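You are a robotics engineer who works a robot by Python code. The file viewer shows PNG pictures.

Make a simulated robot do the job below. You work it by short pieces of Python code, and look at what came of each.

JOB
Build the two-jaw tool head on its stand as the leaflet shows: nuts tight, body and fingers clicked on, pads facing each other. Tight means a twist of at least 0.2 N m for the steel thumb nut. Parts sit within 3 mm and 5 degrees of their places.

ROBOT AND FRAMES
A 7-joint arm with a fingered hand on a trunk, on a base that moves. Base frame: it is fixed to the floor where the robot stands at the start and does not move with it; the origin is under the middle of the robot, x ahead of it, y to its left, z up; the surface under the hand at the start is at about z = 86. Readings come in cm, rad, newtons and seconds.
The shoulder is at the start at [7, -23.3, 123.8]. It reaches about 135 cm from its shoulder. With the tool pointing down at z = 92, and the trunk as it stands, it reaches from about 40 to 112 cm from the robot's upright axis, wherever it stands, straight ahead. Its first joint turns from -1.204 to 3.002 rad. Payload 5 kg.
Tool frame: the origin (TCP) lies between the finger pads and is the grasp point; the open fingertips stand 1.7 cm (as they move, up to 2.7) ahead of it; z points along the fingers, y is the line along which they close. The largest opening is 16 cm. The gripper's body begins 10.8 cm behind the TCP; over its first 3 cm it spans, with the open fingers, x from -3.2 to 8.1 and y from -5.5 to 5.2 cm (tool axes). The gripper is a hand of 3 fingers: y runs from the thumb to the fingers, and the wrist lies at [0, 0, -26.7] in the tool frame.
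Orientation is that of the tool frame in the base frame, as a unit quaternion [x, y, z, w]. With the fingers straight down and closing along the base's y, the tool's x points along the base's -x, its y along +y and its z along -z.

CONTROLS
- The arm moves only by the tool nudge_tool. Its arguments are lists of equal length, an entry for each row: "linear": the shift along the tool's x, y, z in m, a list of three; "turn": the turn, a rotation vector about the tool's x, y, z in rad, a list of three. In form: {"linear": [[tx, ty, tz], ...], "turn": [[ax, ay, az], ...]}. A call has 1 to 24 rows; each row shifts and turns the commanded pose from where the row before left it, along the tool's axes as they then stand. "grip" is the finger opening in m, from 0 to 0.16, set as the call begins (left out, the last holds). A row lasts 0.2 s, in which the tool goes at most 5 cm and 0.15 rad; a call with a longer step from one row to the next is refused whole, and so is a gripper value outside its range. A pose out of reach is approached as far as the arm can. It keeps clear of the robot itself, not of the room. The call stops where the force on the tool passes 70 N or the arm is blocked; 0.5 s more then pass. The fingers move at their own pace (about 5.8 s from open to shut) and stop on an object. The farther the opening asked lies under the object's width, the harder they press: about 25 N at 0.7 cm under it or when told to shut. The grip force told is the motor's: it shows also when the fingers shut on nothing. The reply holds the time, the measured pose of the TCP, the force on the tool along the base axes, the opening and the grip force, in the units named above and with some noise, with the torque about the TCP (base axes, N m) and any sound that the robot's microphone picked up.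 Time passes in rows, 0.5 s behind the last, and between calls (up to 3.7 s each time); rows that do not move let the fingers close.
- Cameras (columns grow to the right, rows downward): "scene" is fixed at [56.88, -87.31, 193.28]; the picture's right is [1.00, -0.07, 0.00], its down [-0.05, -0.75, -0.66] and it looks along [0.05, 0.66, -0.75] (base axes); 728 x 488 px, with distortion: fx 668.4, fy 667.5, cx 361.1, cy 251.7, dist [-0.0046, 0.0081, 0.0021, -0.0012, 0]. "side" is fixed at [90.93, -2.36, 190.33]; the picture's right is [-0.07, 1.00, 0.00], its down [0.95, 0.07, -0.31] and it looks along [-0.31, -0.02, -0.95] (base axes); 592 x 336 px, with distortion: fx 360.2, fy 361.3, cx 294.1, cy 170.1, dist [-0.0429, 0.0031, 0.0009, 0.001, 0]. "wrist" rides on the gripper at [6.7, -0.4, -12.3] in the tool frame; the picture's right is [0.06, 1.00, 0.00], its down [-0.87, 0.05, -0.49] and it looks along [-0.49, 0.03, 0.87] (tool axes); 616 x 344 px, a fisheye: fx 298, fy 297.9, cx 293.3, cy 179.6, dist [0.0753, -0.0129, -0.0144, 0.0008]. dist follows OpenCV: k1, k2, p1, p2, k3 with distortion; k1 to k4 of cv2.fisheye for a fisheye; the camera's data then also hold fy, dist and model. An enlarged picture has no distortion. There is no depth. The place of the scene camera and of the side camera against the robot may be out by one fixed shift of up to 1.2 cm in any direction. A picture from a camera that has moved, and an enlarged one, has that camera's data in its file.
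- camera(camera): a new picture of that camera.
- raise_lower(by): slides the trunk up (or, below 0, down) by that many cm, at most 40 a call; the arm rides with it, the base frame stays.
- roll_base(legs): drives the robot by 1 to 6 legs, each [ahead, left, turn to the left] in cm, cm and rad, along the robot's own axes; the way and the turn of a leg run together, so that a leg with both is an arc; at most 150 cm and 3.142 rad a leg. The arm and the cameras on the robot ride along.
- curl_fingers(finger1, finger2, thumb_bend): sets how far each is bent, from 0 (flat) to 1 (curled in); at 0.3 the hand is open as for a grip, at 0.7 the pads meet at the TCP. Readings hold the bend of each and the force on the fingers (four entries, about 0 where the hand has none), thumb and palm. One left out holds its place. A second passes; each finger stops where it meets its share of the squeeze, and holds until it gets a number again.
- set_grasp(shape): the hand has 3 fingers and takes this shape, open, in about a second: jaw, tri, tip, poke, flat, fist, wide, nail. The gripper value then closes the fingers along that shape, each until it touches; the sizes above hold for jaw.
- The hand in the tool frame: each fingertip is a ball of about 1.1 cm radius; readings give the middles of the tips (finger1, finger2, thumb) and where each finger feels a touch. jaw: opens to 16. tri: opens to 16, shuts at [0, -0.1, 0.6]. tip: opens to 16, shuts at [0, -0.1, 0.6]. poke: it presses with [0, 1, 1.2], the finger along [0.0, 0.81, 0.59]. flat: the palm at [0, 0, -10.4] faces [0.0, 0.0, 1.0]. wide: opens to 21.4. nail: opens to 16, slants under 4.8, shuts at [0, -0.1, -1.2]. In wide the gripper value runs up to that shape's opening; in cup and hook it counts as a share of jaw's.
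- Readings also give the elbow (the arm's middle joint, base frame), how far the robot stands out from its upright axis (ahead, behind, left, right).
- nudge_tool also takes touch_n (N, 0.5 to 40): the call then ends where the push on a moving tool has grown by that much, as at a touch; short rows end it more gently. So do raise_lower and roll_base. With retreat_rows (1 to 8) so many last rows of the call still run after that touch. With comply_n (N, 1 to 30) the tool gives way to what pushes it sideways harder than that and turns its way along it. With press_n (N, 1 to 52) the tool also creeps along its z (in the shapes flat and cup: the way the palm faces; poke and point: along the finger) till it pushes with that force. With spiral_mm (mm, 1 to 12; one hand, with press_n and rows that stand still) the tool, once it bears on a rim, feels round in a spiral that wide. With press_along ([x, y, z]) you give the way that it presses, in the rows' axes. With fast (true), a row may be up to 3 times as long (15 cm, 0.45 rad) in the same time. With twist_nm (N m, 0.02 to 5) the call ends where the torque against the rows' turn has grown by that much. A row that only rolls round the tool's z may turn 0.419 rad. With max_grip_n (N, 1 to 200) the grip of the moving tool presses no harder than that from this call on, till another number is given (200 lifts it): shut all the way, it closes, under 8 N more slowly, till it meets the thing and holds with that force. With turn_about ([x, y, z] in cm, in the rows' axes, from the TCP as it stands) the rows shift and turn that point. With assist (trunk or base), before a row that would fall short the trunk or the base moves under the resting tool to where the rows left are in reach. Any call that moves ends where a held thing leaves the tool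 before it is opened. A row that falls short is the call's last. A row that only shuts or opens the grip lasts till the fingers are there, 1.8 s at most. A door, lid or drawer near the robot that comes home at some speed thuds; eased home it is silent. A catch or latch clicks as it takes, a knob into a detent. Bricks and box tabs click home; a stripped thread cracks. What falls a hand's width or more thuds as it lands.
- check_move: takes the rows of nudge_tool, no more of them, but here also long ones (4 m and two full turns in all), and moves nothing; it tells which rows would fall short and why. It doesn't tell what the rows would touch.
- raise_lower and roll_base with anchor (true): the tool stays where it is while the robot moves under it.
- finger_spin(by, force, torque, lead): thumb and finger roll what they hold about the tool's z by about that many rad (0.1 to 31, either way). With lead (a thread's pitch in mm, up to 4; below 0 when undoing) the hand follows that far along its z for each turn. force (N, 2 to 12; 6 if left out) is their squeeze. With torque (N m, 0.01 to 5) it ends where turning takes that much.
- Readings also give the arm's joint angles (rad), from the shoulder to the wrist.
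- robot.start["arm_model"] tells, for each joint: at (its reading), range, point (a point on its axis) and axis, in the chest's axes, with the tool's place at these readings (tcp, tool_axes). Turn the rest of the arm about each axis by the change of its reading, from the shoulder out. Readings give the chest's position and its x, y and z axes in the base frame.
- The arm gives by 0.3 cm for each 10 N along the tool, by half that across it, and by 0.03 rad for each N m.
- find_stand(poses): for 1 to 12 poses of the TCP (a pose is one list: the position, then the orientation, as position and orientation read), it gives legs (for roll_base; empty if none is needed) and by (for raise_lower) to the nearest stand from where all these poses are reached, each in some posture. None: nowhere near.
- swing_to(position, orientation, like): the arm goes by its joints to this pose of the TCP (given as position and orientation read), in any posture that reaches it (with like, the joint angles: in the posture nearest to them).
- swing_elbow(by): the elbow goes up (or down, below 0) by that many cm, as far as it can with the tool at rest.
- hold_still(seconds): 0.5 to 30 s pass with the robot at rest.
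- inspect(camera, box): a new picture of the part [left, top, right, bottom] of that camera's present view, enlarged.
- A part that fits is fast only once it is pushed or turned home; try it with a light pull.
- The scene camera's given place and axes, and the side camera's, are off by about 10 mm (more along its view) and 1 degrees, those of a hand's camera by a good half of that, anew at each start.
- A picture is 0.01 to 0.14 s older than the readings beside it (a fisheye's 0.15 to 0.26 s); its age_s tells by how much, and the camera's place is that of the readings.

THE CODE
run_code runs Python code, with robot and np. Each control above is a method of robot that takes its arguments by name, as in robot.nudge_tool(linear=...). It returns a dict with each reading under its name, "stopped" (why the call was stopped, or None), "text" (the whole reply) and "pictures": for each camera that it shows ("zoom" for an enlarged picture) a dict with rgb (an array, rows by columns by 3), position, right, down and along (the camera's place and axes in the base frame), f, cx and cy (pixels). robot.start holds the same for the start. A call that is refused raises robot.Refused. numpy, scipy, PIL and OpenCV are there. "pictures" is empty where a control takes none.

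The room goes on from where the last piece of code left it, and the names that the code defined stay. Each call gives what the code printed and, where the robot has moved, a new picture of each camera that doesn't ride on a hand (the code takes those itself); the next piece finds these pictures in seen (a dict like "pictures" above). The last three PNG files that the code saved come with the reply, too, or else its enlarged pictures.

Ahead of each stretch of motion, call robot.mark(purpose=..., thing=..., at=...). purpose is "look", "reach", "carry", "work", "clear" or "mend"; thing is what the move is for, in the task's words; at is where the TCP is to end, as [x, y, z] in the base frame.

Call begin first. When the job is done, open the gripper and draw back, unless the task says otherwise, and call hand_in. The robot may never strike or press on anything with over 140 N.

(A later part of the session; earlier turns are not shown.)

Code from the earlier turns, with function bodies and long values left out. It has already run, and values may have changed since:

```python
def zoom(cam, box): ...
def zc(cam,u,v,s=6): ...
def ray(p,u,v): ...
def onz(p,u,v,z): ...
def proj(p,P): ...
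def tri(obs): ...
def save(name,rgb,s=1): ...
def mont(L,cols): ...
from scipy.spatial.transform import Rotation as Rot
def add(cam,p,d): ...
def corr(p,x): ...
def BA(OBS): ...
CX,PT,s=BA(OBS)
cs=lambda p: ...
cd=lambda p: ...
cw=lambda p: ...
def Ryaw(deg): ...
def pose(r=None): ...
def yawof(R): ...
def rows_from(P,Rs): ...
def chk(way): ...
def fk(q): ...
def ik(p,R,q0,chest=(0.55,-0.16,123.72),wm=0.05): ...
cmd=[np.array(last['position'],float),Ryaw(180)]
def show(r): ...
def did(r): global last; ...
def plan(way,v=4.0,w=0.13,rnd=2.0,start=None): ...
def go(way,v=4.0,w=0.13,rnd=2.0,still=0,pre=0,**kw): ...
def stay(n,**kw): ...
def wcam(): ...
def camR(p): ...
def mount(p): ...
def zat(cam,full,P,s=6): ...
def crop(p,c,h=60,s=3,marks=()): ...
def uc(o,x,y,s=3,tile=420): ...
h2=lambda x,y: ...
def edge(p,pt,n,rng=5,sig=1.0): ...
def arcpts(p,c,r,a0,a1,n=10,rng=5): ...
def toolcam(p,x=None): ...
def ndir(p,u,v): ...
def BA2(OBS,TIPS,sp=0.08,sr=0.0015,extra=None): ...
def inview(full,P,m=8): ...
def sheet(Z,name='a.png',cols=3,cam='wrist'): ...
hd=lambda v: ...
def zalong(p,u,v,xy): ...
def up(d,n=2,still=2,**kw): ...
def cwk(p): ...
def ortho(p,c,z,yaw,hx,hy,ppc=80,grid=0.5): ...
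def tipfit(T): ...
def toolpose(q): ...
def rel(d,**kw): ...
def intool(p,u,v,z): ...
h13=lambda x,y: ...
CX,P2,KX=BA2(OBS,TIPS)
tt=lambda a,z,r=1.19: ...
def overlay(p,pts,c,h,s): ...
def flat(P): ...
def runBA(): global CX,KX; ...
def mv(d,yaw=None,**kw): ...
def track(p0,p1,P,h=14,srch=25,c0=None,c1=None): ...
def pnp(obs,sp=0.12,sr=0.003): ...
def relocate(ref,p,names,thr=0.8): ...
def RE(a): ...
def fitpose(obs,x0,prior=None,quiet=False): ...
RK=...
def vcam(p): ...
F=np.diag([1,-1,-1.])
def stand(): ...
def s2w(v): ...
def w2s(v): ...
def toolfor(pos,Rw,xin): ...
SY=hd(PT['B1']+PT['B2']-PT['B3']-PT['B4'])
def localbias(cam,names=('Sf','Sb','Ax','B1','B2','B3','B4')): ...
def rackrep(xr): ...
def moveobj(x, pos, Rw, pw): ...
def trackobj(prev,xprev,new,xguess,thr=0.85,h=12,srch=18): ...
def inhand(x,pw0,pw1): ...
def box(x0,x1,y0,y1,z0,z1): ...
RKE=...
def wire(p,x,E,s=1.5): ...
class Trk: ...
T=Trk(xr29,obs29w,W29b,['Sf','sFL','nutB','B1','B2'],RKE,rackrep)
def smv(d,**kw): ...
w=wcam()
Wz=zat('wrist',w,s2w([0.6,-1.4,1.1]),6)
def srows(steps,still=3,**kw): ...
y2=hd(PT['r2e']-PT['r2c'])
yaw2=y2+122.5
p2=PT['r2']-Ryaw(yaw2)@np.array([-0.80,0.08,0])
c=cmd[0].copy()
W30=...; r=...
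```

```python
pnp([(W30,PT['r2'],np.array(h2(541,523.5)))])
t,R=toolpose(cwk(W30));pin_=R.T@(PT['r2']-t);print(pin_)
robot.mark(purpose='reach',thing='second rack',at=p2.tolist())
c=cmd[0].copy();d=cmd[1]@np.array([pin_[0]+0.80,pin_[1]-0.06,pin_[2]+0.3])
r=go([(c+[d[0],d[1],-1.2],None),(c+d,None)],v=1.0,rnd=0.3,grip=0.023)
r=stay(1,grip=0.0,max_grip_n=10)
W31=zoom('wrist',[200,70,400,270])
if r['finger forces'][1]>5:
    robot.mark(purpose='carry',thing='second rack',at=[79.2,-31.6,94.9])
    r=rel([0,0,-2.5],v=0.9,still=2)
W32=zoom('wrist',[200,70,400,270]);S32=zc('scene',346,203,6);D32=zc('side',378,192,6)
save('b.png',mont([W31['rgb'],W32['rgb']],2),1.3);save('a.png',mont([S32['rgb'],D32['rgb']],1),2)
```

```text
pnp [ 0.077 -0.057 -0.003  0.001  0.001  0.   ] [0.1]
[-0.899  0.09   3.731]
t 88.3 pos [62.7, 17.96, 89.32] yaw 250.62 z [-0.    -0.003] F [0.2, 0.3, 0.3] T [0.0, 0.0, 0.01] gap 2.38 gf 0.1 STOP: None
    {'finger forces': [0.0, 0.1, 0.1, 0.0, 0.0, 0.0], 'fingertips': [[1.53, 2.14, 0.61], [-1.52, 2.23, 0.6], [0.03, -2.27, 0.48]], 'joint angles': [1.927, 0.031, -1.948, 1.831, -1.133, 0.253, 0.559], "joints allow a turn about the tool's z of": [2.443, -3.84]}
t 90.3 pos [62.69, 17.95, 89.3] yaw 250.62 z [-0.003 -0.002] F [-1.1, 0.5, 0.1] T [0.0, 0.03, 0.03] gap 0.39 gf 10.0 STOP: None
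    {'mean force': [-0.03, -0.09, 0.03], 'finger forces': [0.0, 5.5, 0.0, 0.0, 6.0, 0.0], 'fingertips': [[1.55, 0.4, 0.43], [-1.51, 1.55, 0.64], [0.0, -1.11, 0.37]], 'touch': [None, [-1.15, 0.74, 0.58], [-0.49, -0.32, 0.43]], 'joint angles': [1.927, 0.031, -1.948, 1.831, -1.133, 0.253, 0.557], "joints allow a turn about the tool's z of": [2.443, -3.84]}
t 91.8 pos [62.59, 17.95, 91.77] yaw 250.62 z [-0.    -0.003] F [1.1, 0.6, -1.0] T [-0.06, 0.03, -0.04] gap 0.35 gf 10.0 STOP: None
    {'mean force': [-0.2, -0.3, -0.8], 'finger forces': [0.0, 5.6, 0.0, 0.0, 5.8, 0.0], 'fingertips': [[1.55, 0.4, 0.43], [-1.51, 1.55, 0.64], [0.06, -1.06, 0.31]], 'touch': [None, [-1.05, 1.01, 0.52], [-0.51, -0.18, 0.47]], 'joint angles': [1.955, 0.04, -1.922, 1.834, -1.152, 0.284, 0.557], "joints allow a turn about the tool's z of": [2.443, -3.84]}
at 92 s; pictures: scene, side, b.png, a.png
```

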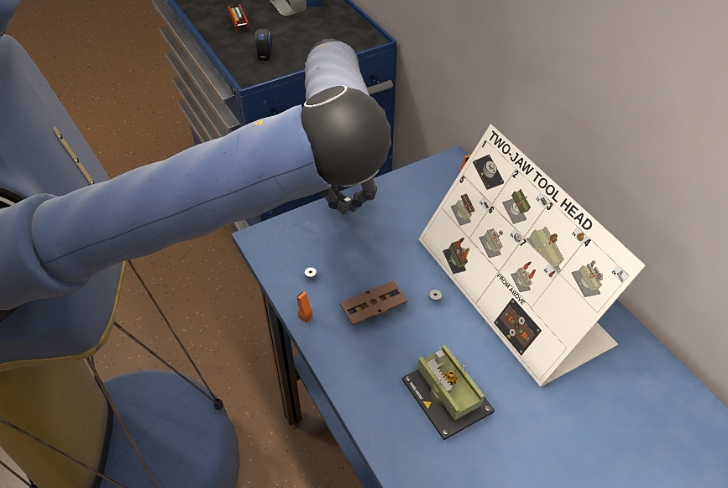

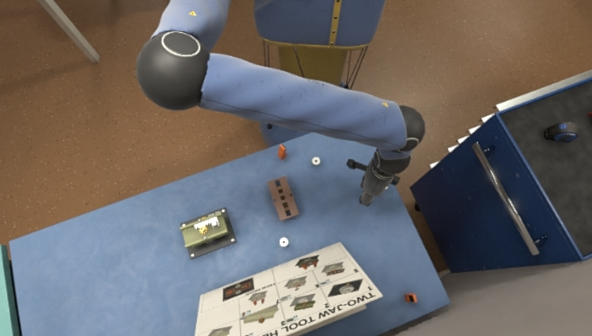

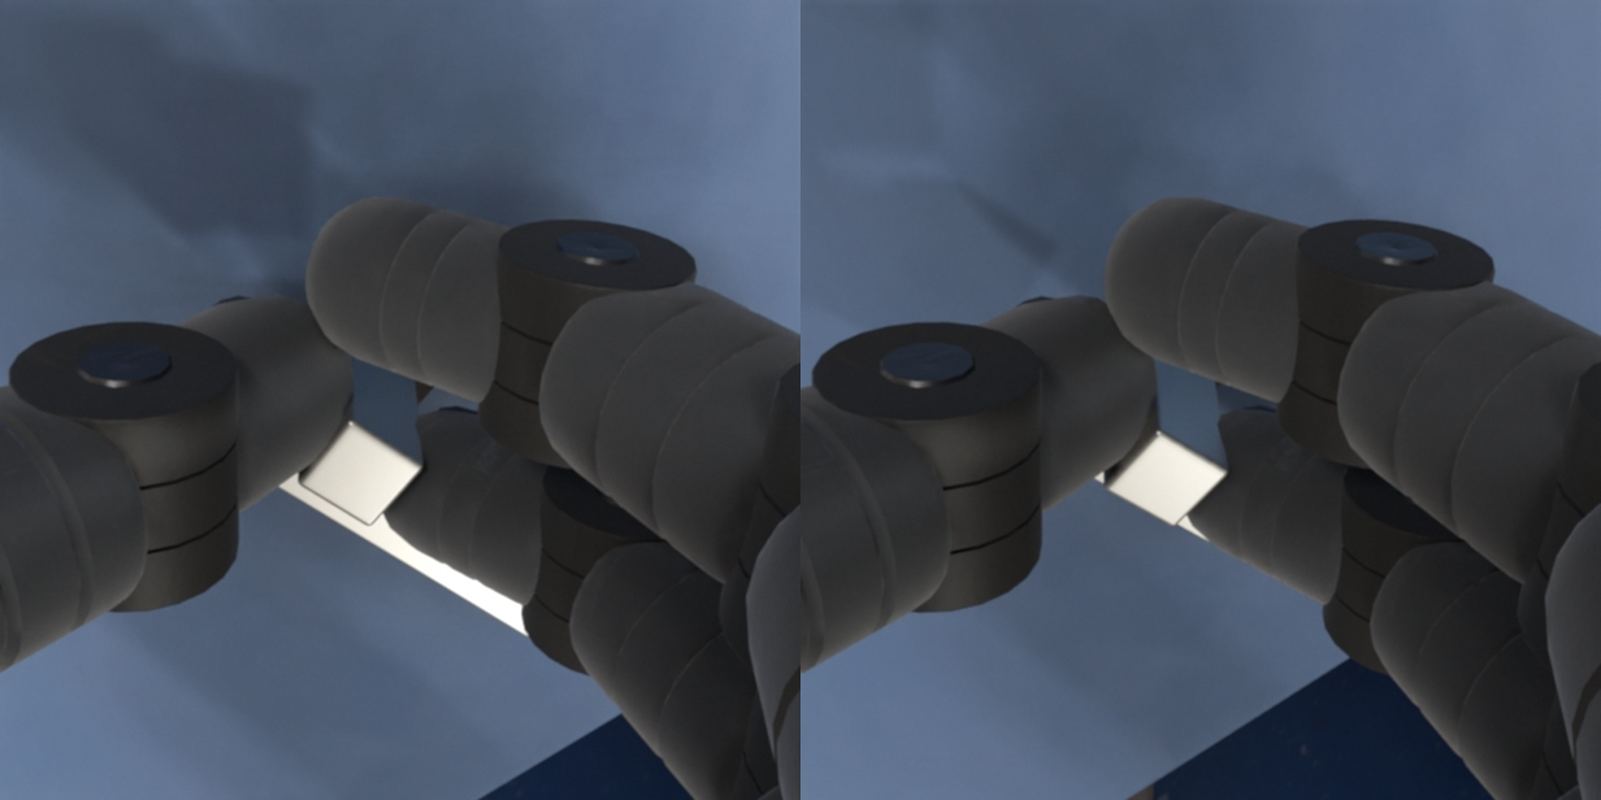

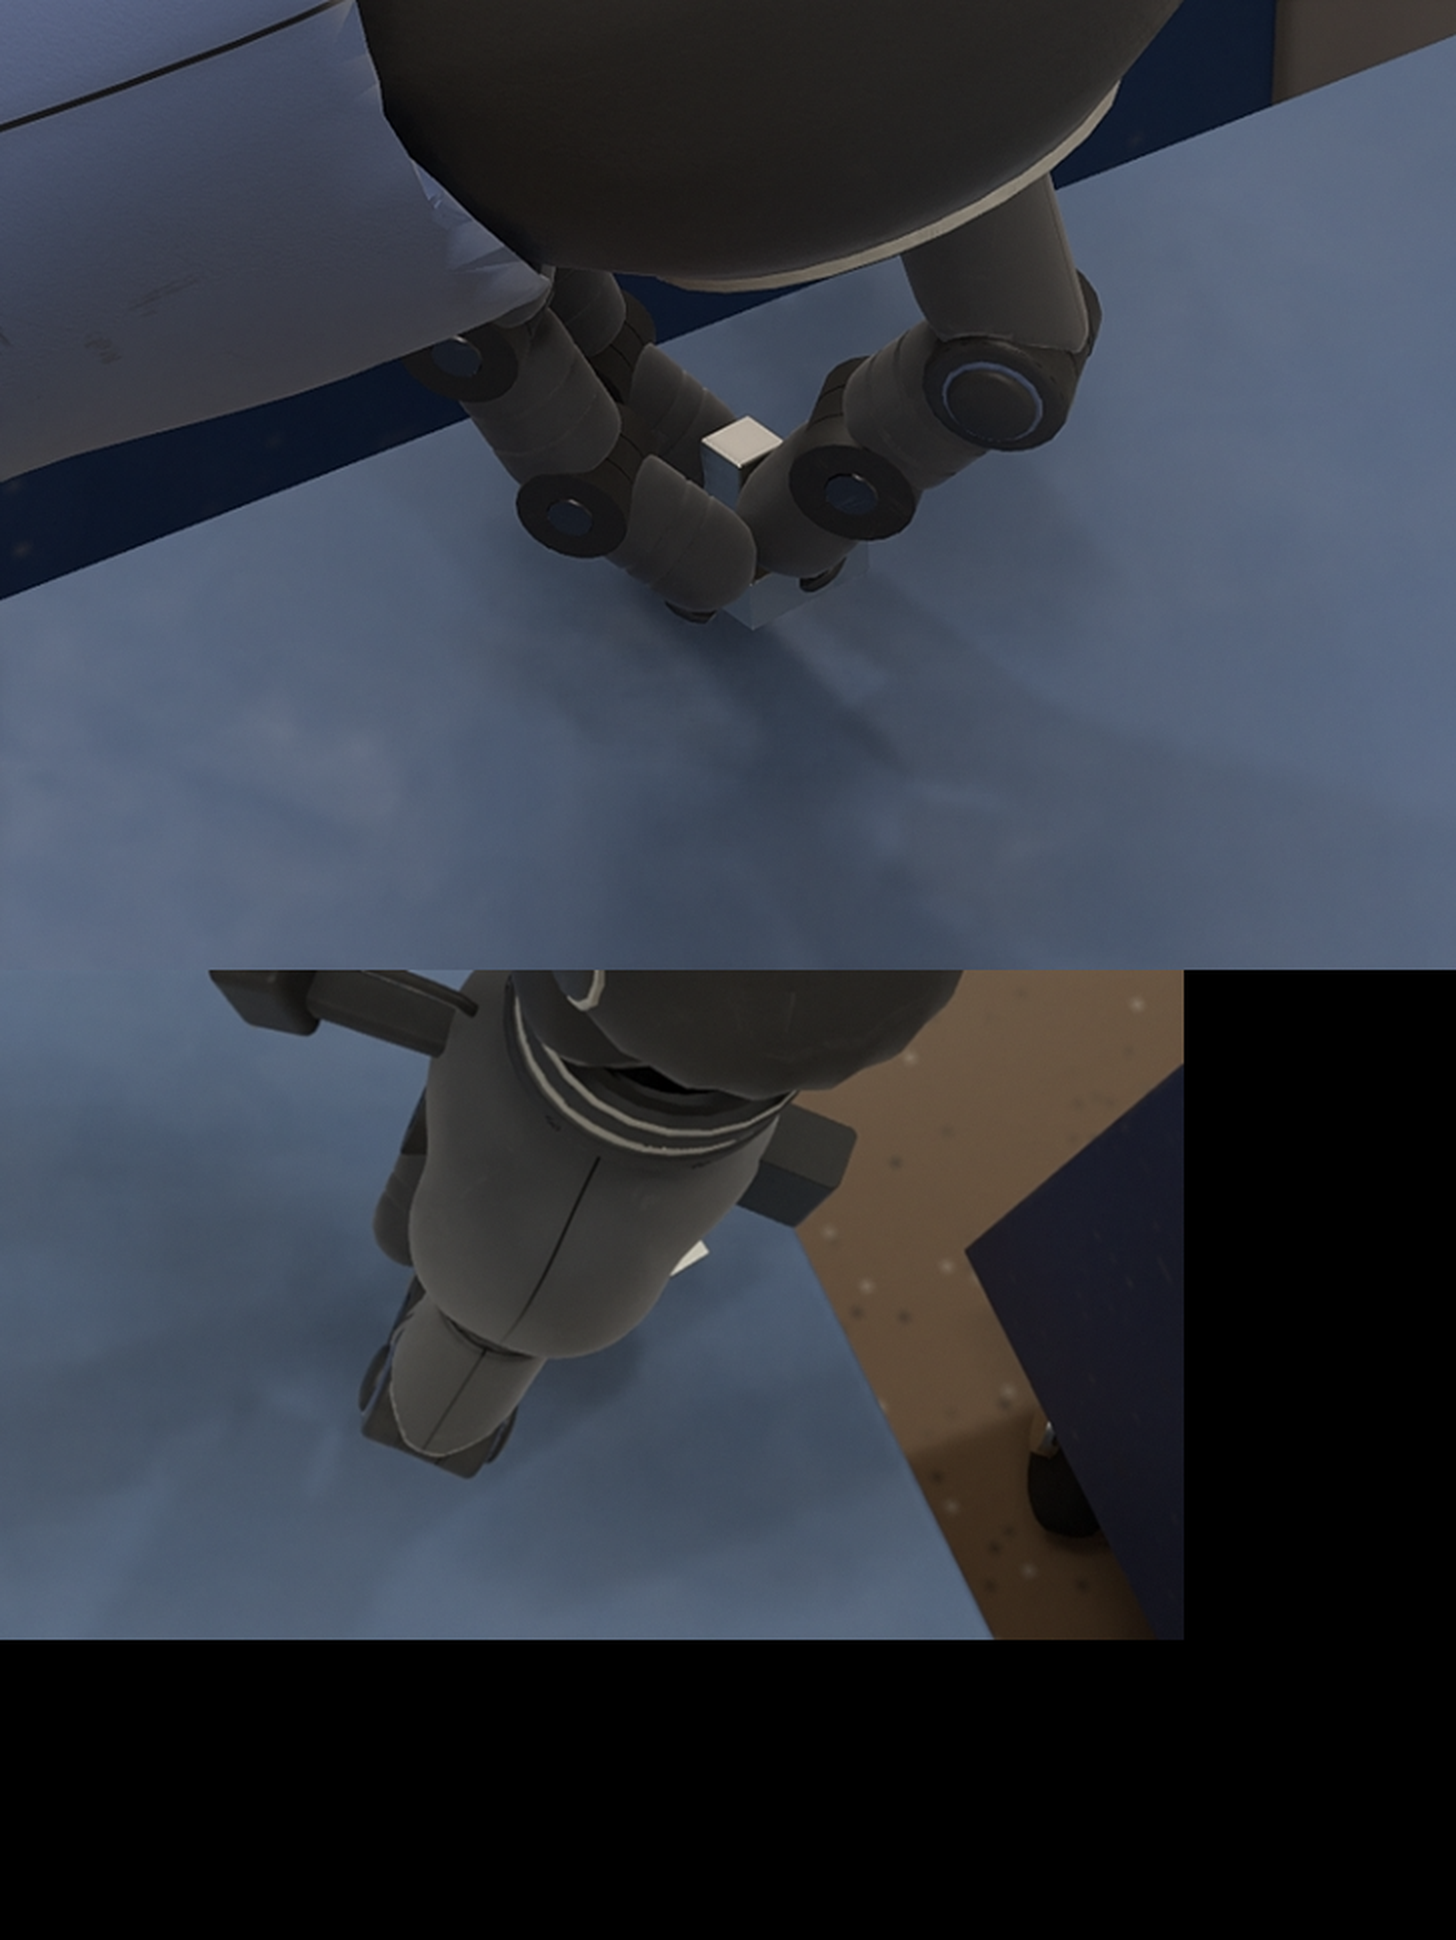

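```python
RK.update(k0=(-.9,.69,0),k1=(-.9,.69,1),cb0=(-.9,-2.185,0),eb0=(5.69,-2.185,0))
o32=dict(pC=(1159,429),pD=(1229,474),pA=(1174,528),pB=(1105,484))
KX[tuple(W32['position'])]=KX[tuple(W30['position'])]
obs=[(cs(S32),RK[k],h2(*v)) for k,v in dict(pD=(701,440),pA=(747,416),pC=(741,465),k0=(752,629),cb0=(869,568)).items()]+[(cd(D32),RK['eb'],h2(709,283))]+[(cwk(W32),RK[k],h13(*v)) for k,v in o32.items()]
x=fitpose(obs,np.r_[PT['r2']-[0,0,1.1],y2,5,0]);print(x)
t,R=toolpose(cwk(W32));RV=R@F
xin=np.r_[RV.T@(x[:3]-t),Rot.from_matrix(RV.T@RE(x[3:])).as_euler('ZYX',degrees=True)];print(xin)
pt,Rt=toolfor(s2w([3.635,-0.05,3.2]),RE([SY-180,0,0]),xin);print(pt,yawof(Rt),Rt[:,2])
if abs(xin[4])<14 and abs(xin[5])<10:
    r=go([((63.5,16,99.5),None),(pt+[-1.5,7,3.0],Rt),(pt+[0,0.5,2.0],Rt),(pt,Rt)],v=3.8,rnd=1.0,still=3,grip=0.0,max_grip_n=14)
    W33=zoom('wrist',[200,70,400,270]);W33b=zoom('wrist',[130,20,450,340]);S33=zc('scene',455,378,6);D33=zc('side',205,230,6)
    save('a.png',mont([S33['rgb'],D33['rgb']],1),2);save('b.png',W33['rgb'],2);save('c.png',W33b['rgb'],2)
```

```text
res [2.4 1.3 3.1 0.8 0.4 1.4 2.  2.6 2.5 3.5]
[ 62.73   18.447  88.536 126.212   7.742   4.361]
[  -0.552   -0.066   -3.228 -124.161    7.798    4.212]
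[ 79.192 -31.885  97.941] 239.29032521808767 [ 0.008  0.154 -0.988]
t 96.1 pos [79.2, -32.09, 97.81] yaw 239.50 z [0.008 0.147] F [-0.4, -0.6, -1.8] T [0.01, 0.04, 0.03] gap 0.26 gf 14.4 STOP: None
    {'mean force': [0.4, -0.31, -1.09], 'finger forces': [0.0, 8.3, 0.1, 0.0, 9.6, 0.0], 'fingertips': [[1.52, 0.28, 0.4], [-1.51, 1.55, 0.64], [0.06, -1.06, 0.31]], 'touch': [None, [-1.09, 0.81, 0.45], [-0.38, -0.26, 0.48]], 'joint angles': [2.103, 0.798, -2.175, 1.744, -1.178, 0.403, -0.12], "joints allow a turn about the tool's z of": [3.142, -2.967]}
at 96 s; pictures: scene, side, a.png, b.png, c.png
```

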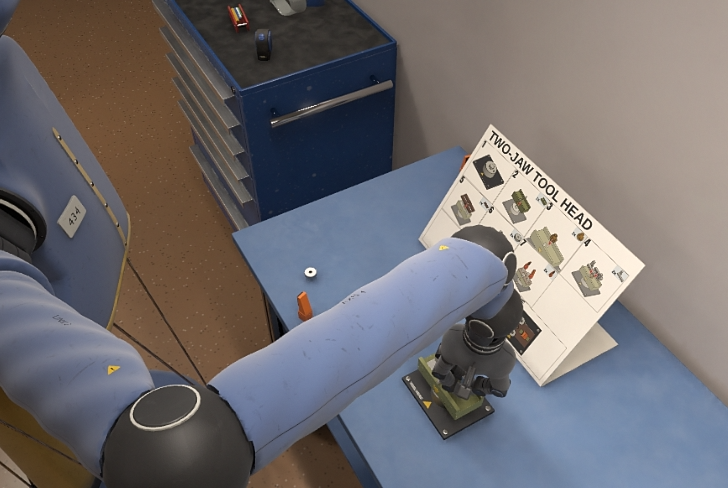

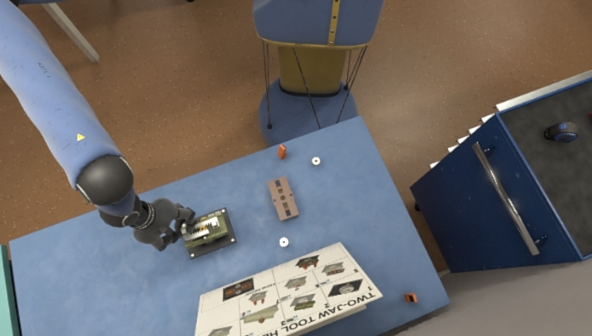

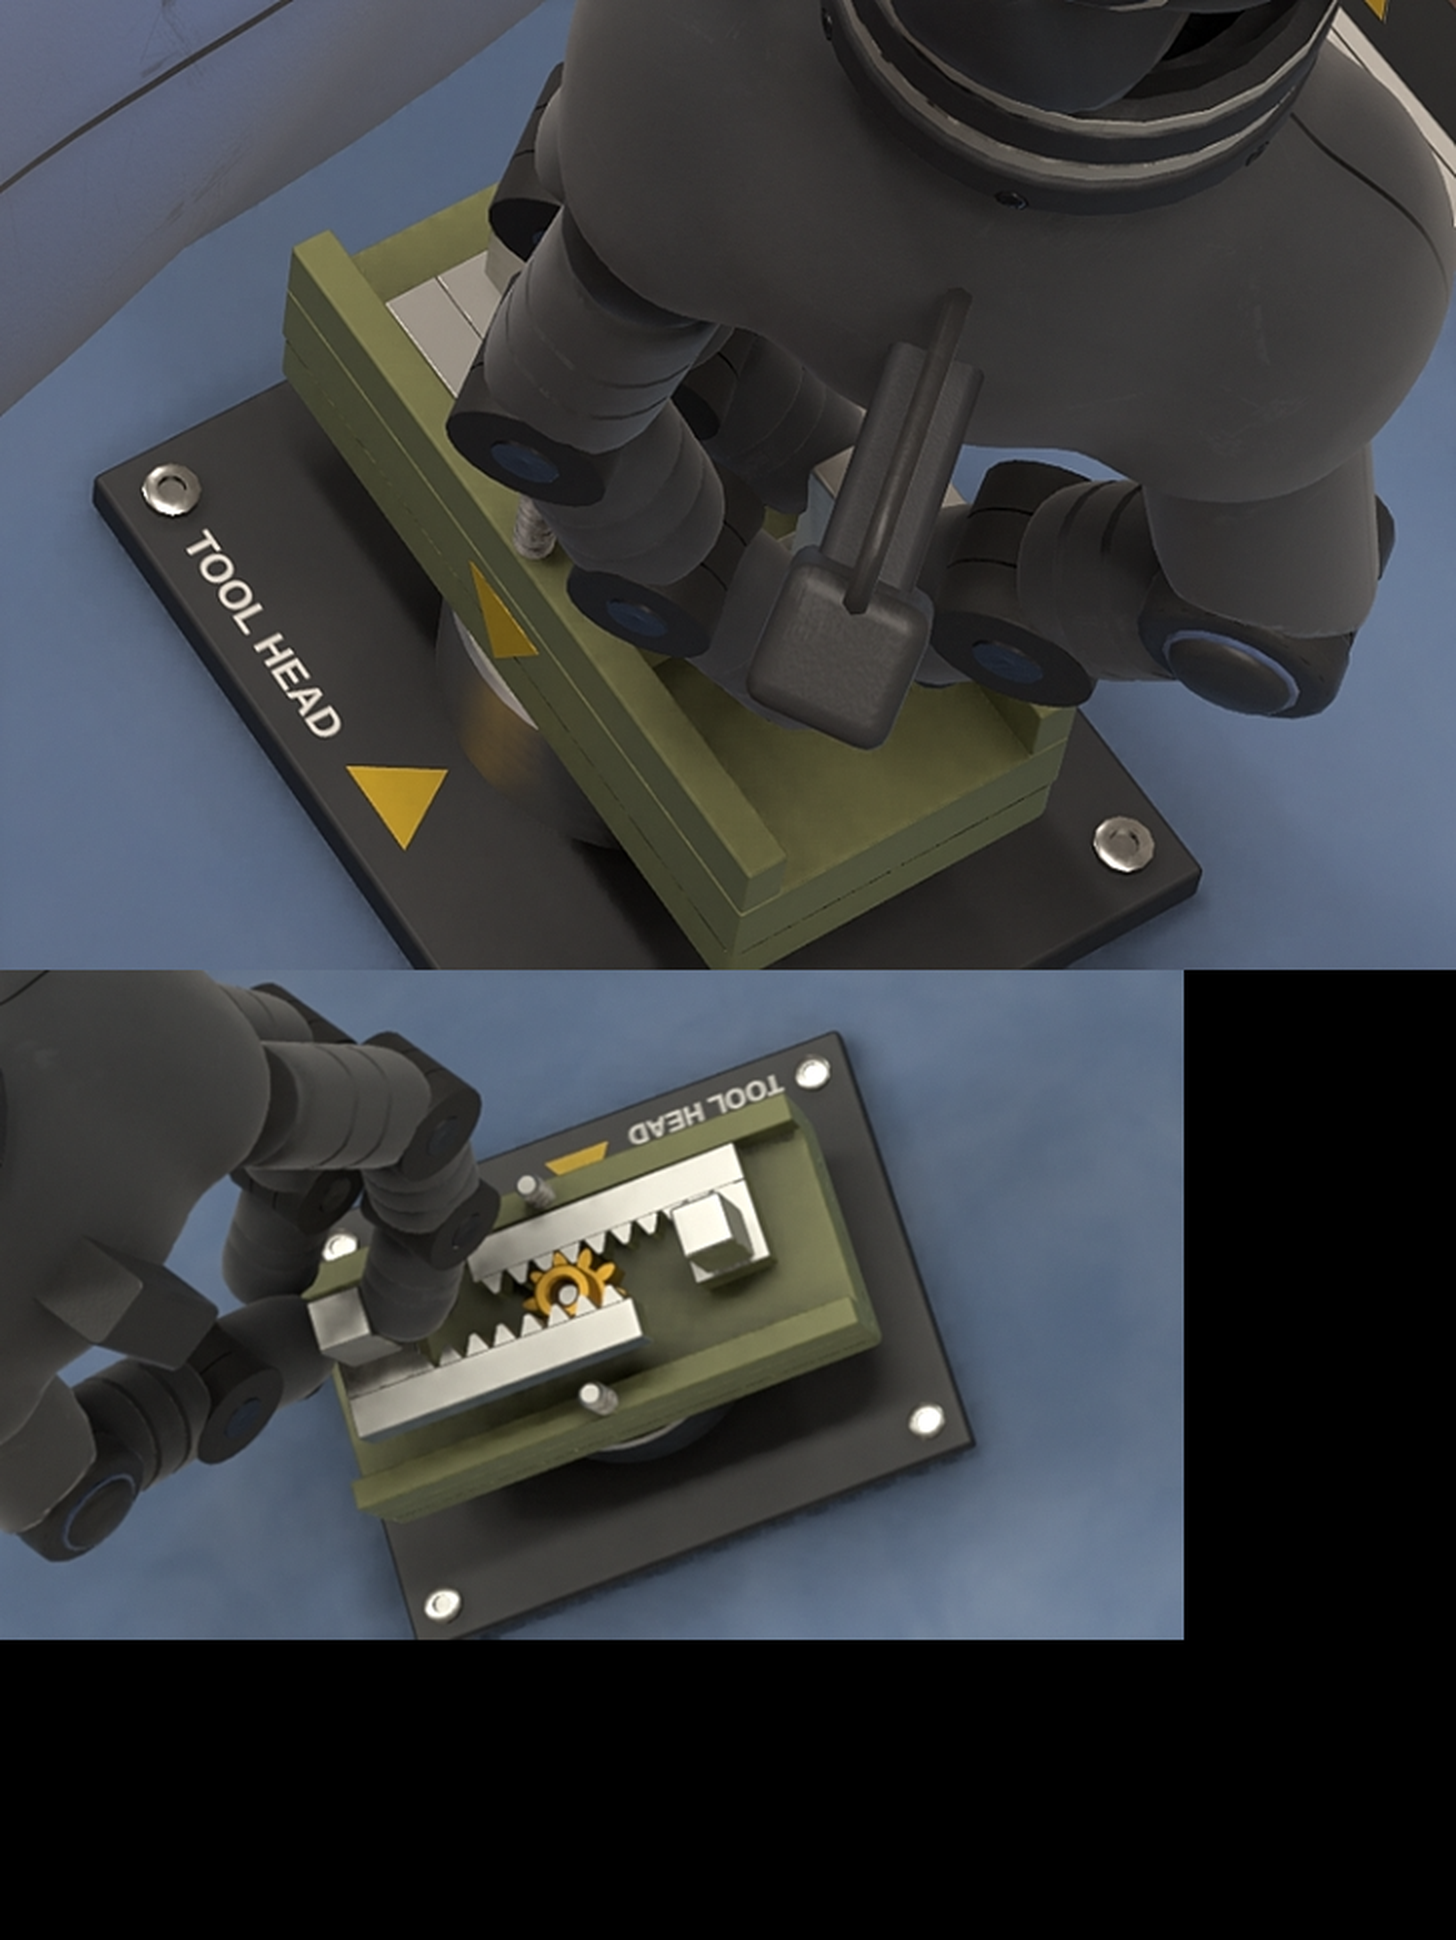

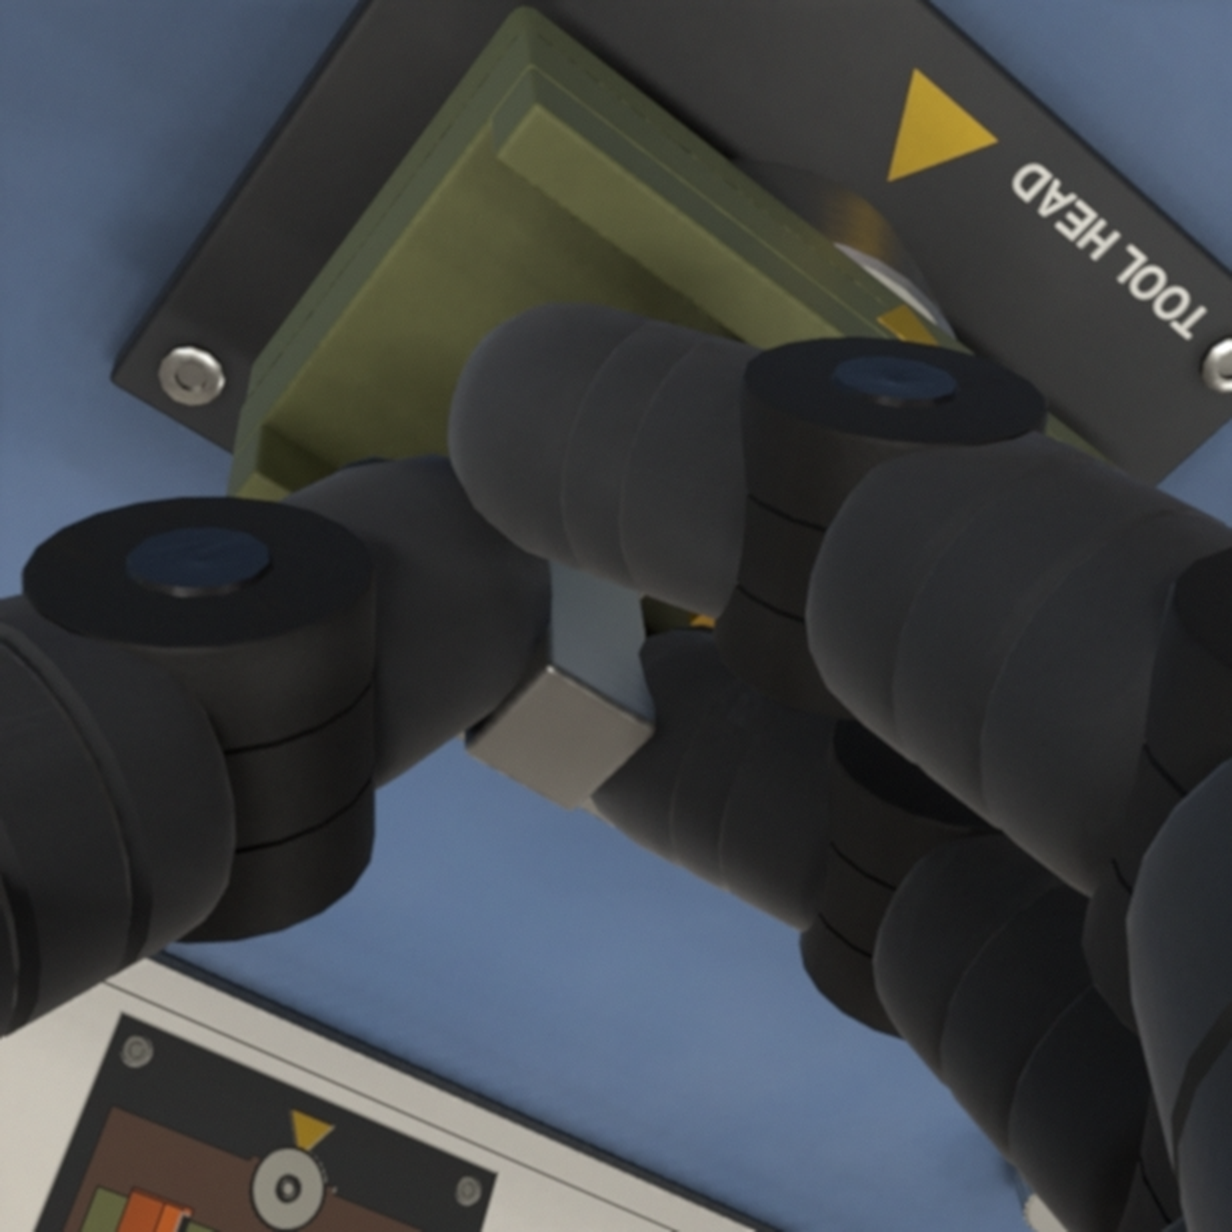

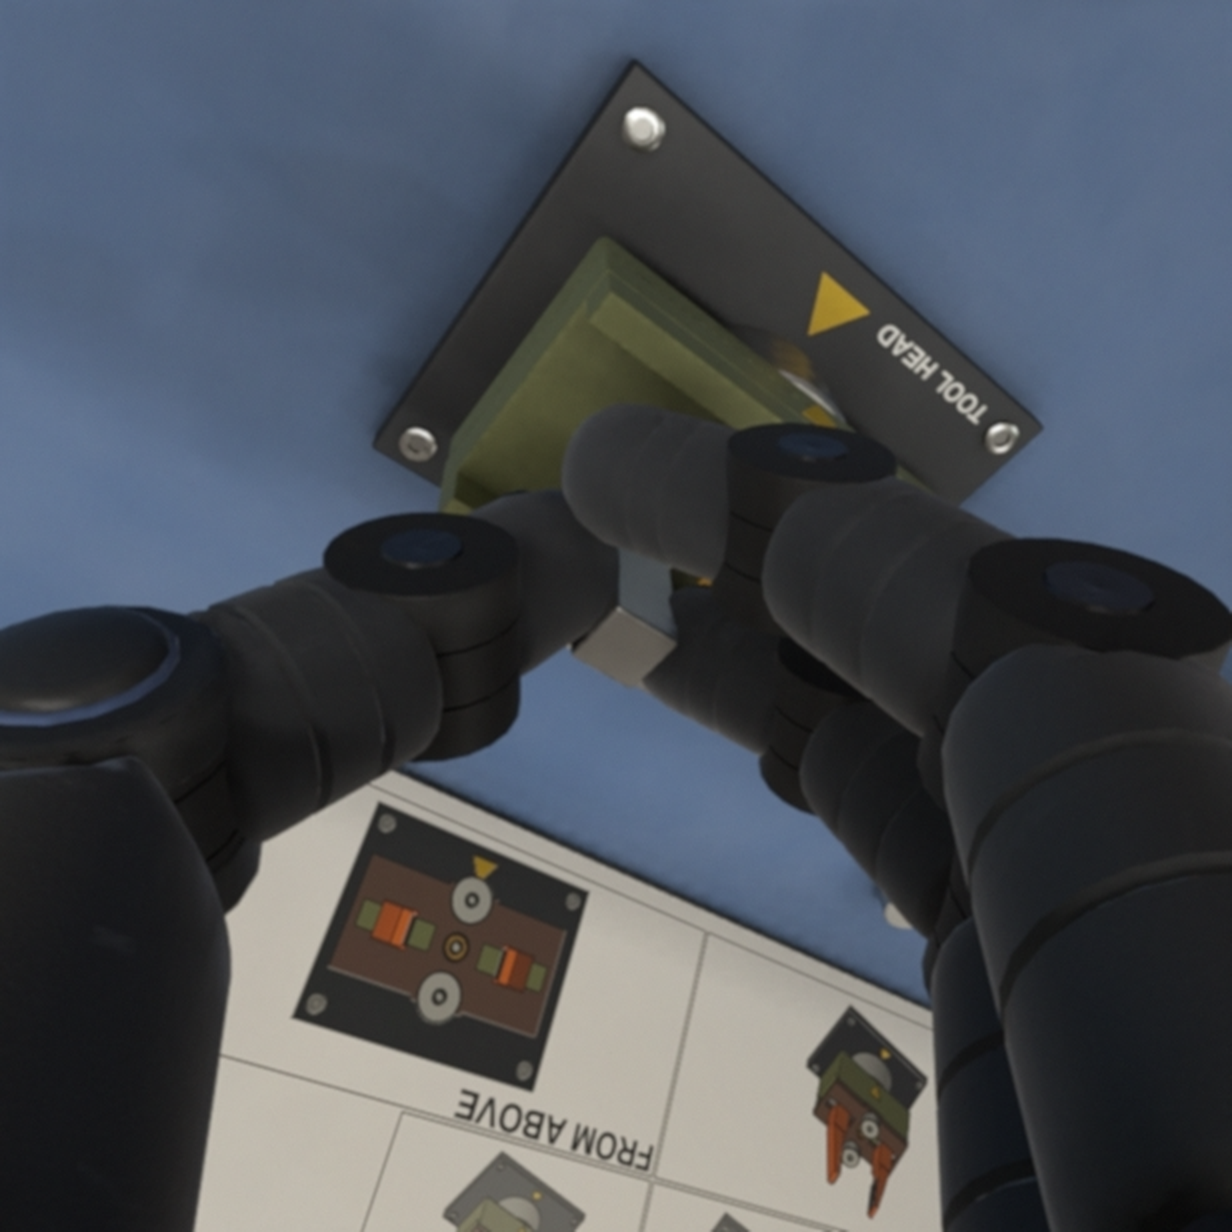

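```python
im,oD=crop(D33,(245,185),110,6);save('a.png',im[180:1080]);print(oD)
pnp([(W33b,PT[n],np.array(h2(*v))) for n,v in dict(sFR=(643,128),sFL=(1002,437.5)).items()]+[(W33,PT[n],np.array(h2(*v))) for n,v in dict(sBR=(190.5,376),B2=(540,103)).items()])
```

```text
[135  75]
pnp [-0.161  0.082  0.234 -0.001  0.001  0.   ] [0.6 0.2 0.8 1.1]
at 96 s; pictures: a.png
```

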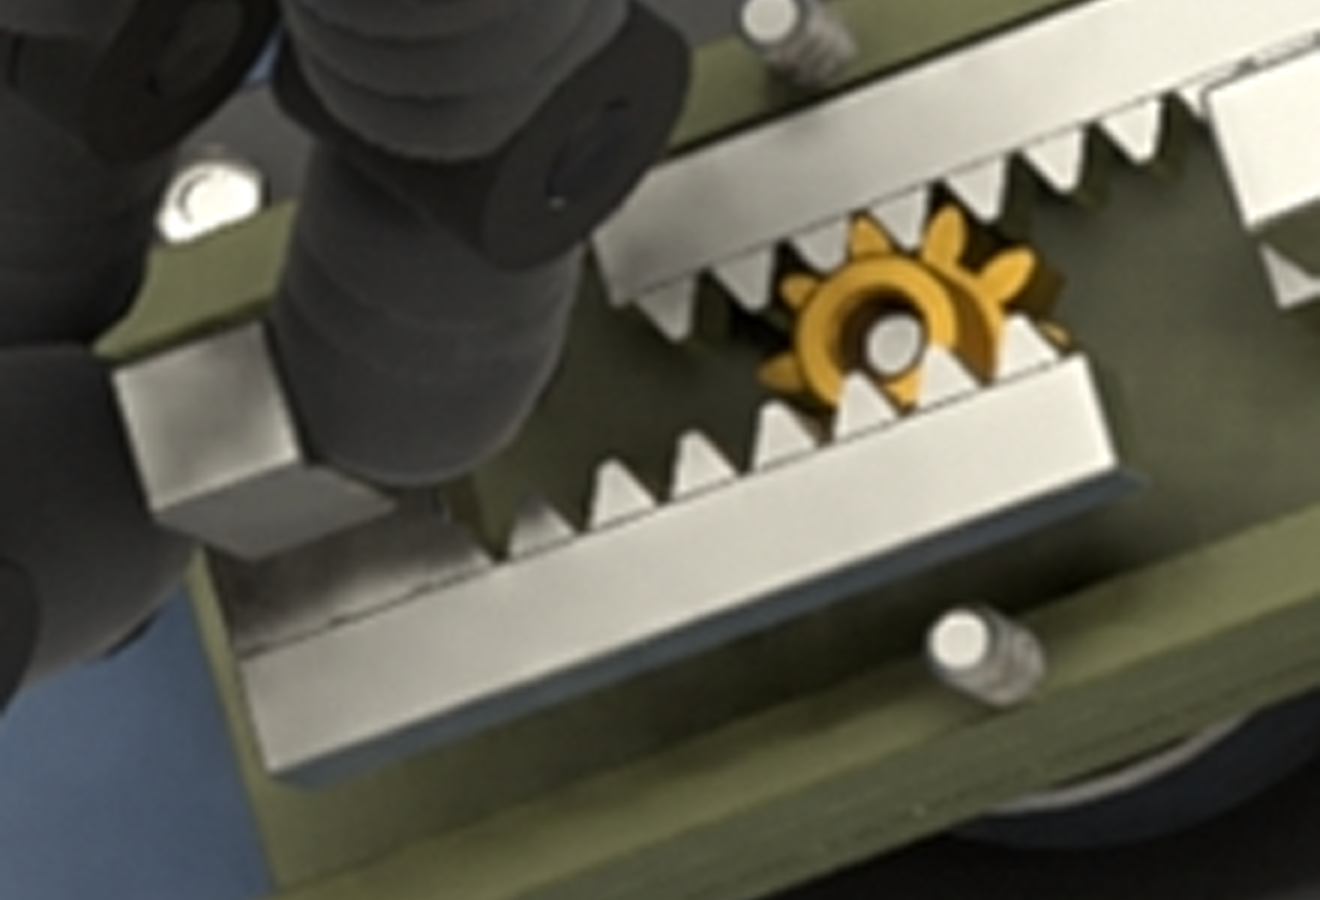

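```python
u6=lambda x,y:(135+(x+.5)/6-.5,75+(y+180+.5)/6-.5)
RK.update(qB=(-.575,-.575,1.0),qA=(.575,-.575,1.0),cr=(-.9,-1.265,1.0))
d33=dict(pC=(110,371),pD=(258,320),pA=(304,461),pB=(155,515),qB=(246,558),qA=(394,506),cb=(271,775),eb=(1117,465),er=(1082,352),cr=(238,661),t0=(533,495),t1=(613,462),t2=(694,433),t3=(774,404),t4=(855,374),t5=(936,345),t6=(1016,316))
print('bias',[np.array(u6(*v))-proj(cd(D33),PT[n])[0] for n,v in dict(Sb=(958,641),Sf=(770,14),Ax=(893,344)).items()])
obs=[(cd(D33),RK[k],u6(*v)) for k,v in d33.items()]+[(cwk(W33),RK[k],h2(*v)) for k,v in dict(pC=(551,663),pD=(657,731),pA=(571,812),pB=(465,745)).items()]+[(cs(S33),RK['pD'],h2(811,468))]
xr=fitpose(obs,np.r_[s2w([3.63,0,3.1]),SY-180,0,0]);rackrep(xr)
T=Trk(xr,[o for o in obs if o[0]['f']<3000],W33b,['sFR','sFL','sBR','B2'],RKE,rackrep,sc=(455,378))
```

```text
bias [array([-0.414, -0.102]), array([-0.066, -0.428]), array([-0.916, -0.552])]
res [1.  0.1 1.8 2.3 1.7 1.8 0.7 0.9 0.5 0.3 0.9 0.3 0.4 0.3 0.4 0.5 0.4 0.4
 1.6 1.5 1.8 2.1]
origin [ 3.88  -0.251  3.079] dyaw -0.88 pitch -1.28 roll 1.90
   back0 [4.812 1.919 2.987]
   back1 [-1.776  2.02   3.134]
   gap [0.202 0.805 3.129]
   inner [ 3.87  -0.94   3.102]
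at 96 s; pictures: none, as the robot has not moved
```

```python
robot.mark(purpose='carry',thing='second rack',at=[79.3,-31.7,94.9])
pe,Re=moveobj(T.x,s2w([3.635,-0.08,1.4]),RE([SY-180,0,0]),cwk(W33))
r=go([(pe+[0,0,0.9],Re),(pe,Re)],v=0.35,w=0.02,rnd=0.15,still=3)
x=T.look(False)
def sidesheet():
    save('a.png',mont([ortho(cd(T.D),s2w([1.5,1,0]),s2w([0,0,z])[2],SY,4.5,2.2,150) for z in (1.09,w2s(T.x[:3])[2]+1.0)],1))
    save('b.png',wire(cd(T.D),T.x,RKE,4)[400:1100,500:1600])
sidesheet()
```

```text
t 98.2 pos [79.1, -31.52, 96.06] yaw 240.35 z [0.045 0.144] F [-0.1, 0.6, -0.9] T [-0.03, 0.04, 0.01] gap 0.2 gf 13.5 STOP: None
    {'mean force': [-0.05, -0.09, -1.11], 'finger forces': [0.0, 8.7, 0.2, 0.0, 9.8, 0.0], 'fingertips': [[1.52, 0.28, 0.4], [-1.53, 1.44, 0.58], [0.03, -1.09, 0.29]], 'touch': [None, [-1.07, 0.82, 0.47], [-0.38, -0.25, 0.52]], 'joint angles': [2.086, 0.813, -2.168, 1.782, -1.145, 0.337, -0.106], "joints allow a turn about the tool's z of": [3.142, -2.967]}
sFR 0.98; sFL 0.99; sBR 0.99; B2 0.94; pnp [-0.001 -0.022  0.008 -0.001  0.     0.001] [0.4 0.1 0.1 0.5]
tool [ 79.194 -31.647  96.019] yaw 240.33 [ 0.044  0.144 -0.989] read [79.1, -31.52, 96.06] cmd [ 79.14  -31.573  96.264]
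if rigid:
origin [ 3.492 -0.085  1.454] dyaw -0.31 pitch 0.00 roll -0.02
   back0 [4.404 2.095 1.455]
   back1 [-2.186  2.13   1.455]
   gap [-0.197  0.935  1.454]
   inner [ 3.488 -0.775  1.454]
res [1.  1.5 2.1 1.9 1.5 1.  1.  0.5 3.6 1.1 0.5 1.3 0.8 0.8 0.9 1.4 0.5]
fit:
origin [ 3.471 -0.105  1.429] dyaw -0.53 pitch -1.17 roll 1.07
   back0 [4.39  2.072 1.37 ]
   back1 [-2.198  2.132  1.504]
   gap [-0.213  0.929  1.485]
   inner [ 3.465 -0.794  1.441]
at 98 s; pictures: scene, side, a.png, b.png
```

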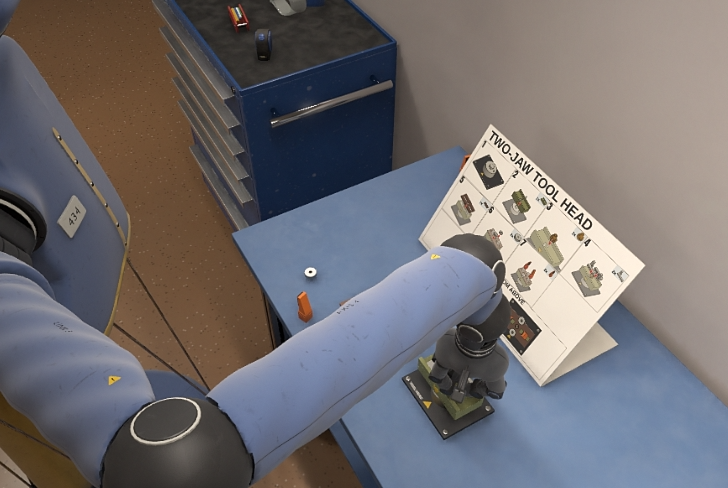

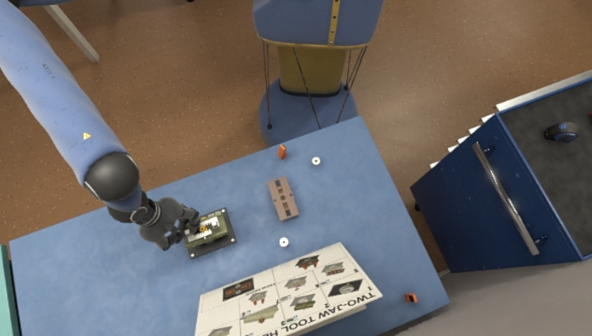

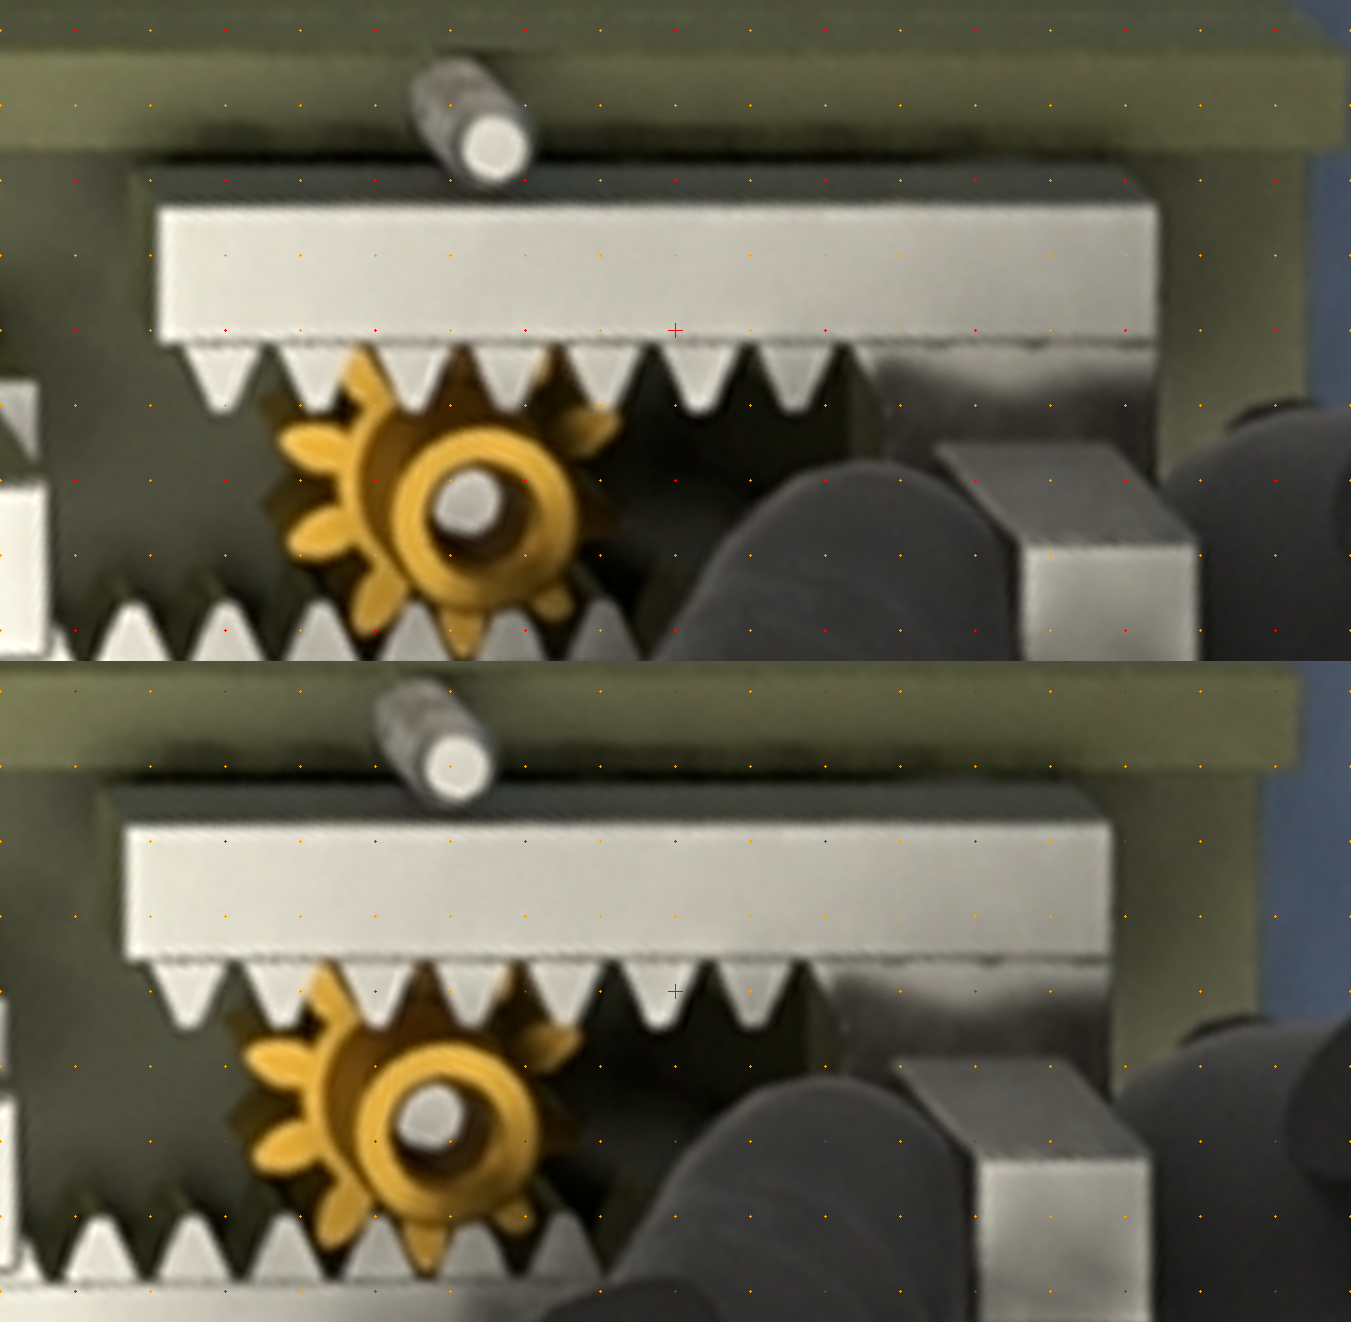

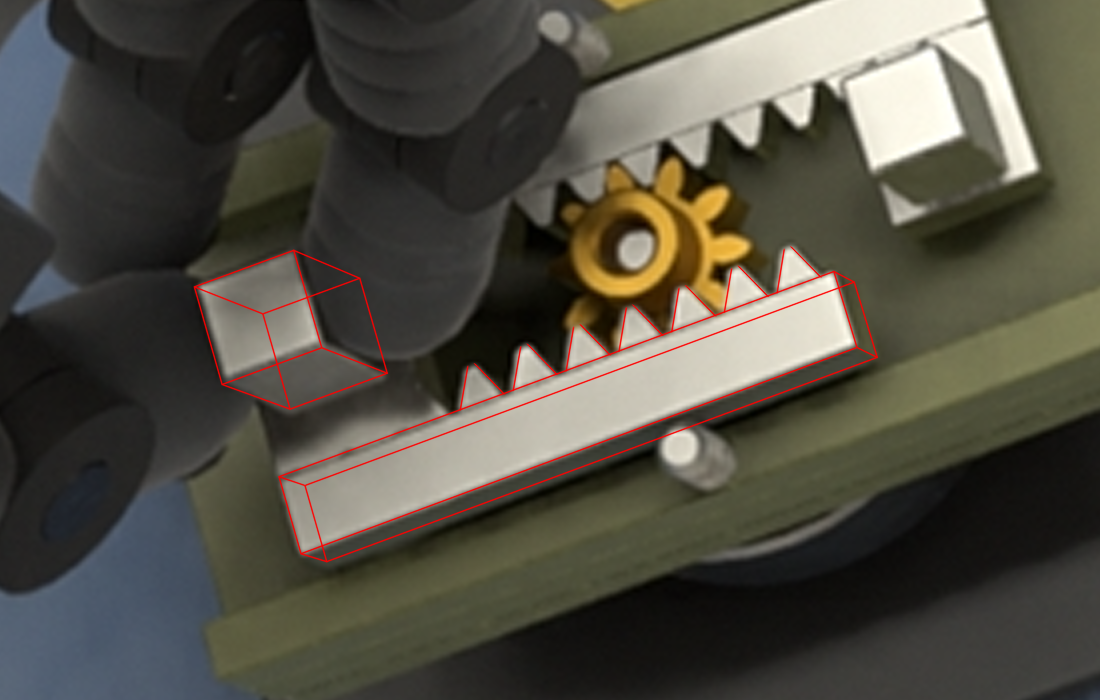

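```python
r=srows([[0.07,0.0,-0.12],[0.07,0.0,-0.13]],still=3)
x=T.look(False);sidesheet()
```

```text
t 99.3 pos [79.21, -31.73, 96.05] yaw 240.35 z [0.045 0.144] F [-1.3, 0.2, -0.2] T [-0.05, 0.01, 0.02] gap 0.2 gf 13.9 STOP: None
    {'mean force': [0.1, -0.06, -1.67], 'finger forces': [0.0, 8.7, 0.0, 0.0, 9.8, 0.0], 'fingertips': [[1.52, 0.28, 0.4], [-1.53, 1.44, 0.58], [0.03, -1.09, 0.29]], 'touch': [None, [-1.14, 0.79, 0.48], [-0.39, -0.26, 0.51]], 'joint angles': [2.082, 0.815, -2.169, 1.778, -1.145, 0.335, -0.11], "joints allow a turn about the tool's z of": [3.142, -2.967]}
sFR 0.99; sFL 0.97; sBR 0.99; B2 0.98; pnp [-0.056  0.017  0.046  0.     0.     0.   ] [0.4 0.2 0.5 0.3]
tool [ 79.26  -31.818  95.855] yaw 240.33 [ 0.046  0.143 -0.989] read [79.21, -31.73, 96.05] cmd [ 79.2   -31.7    96.014]
if rigid:
origin [ 3.657 -0.112  1.265] dyaw -0.54 pitch -1.10 roll 0.97
   back0 [4.577 2.064 1.21 ]
   back1 [-2.012  2.126  1.336]
   gap [-0.027  0.922  1.318]
   inner [ 3.651 -0.802  1.276]
res [0.9 1.2 2.  2.1 1.8 1.4 1.2 0.5 3.8 1.3 0.7 1.1 1.  0.9 1.3 0.7]
fit:
origin [ 3.654 -0.09   1.24 ] dyaw -0.59 pitch -0.97 roll 0.91
   back0 [4.576 2.085 1.19 ]
   back1 [-2.013  2.153  1.301]
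   gap [-0.029  0.948  1.287]
   inner [ 3.647 -0.78   1.251]
at 99 s; pictures: scene, side, a.png, b.png
```

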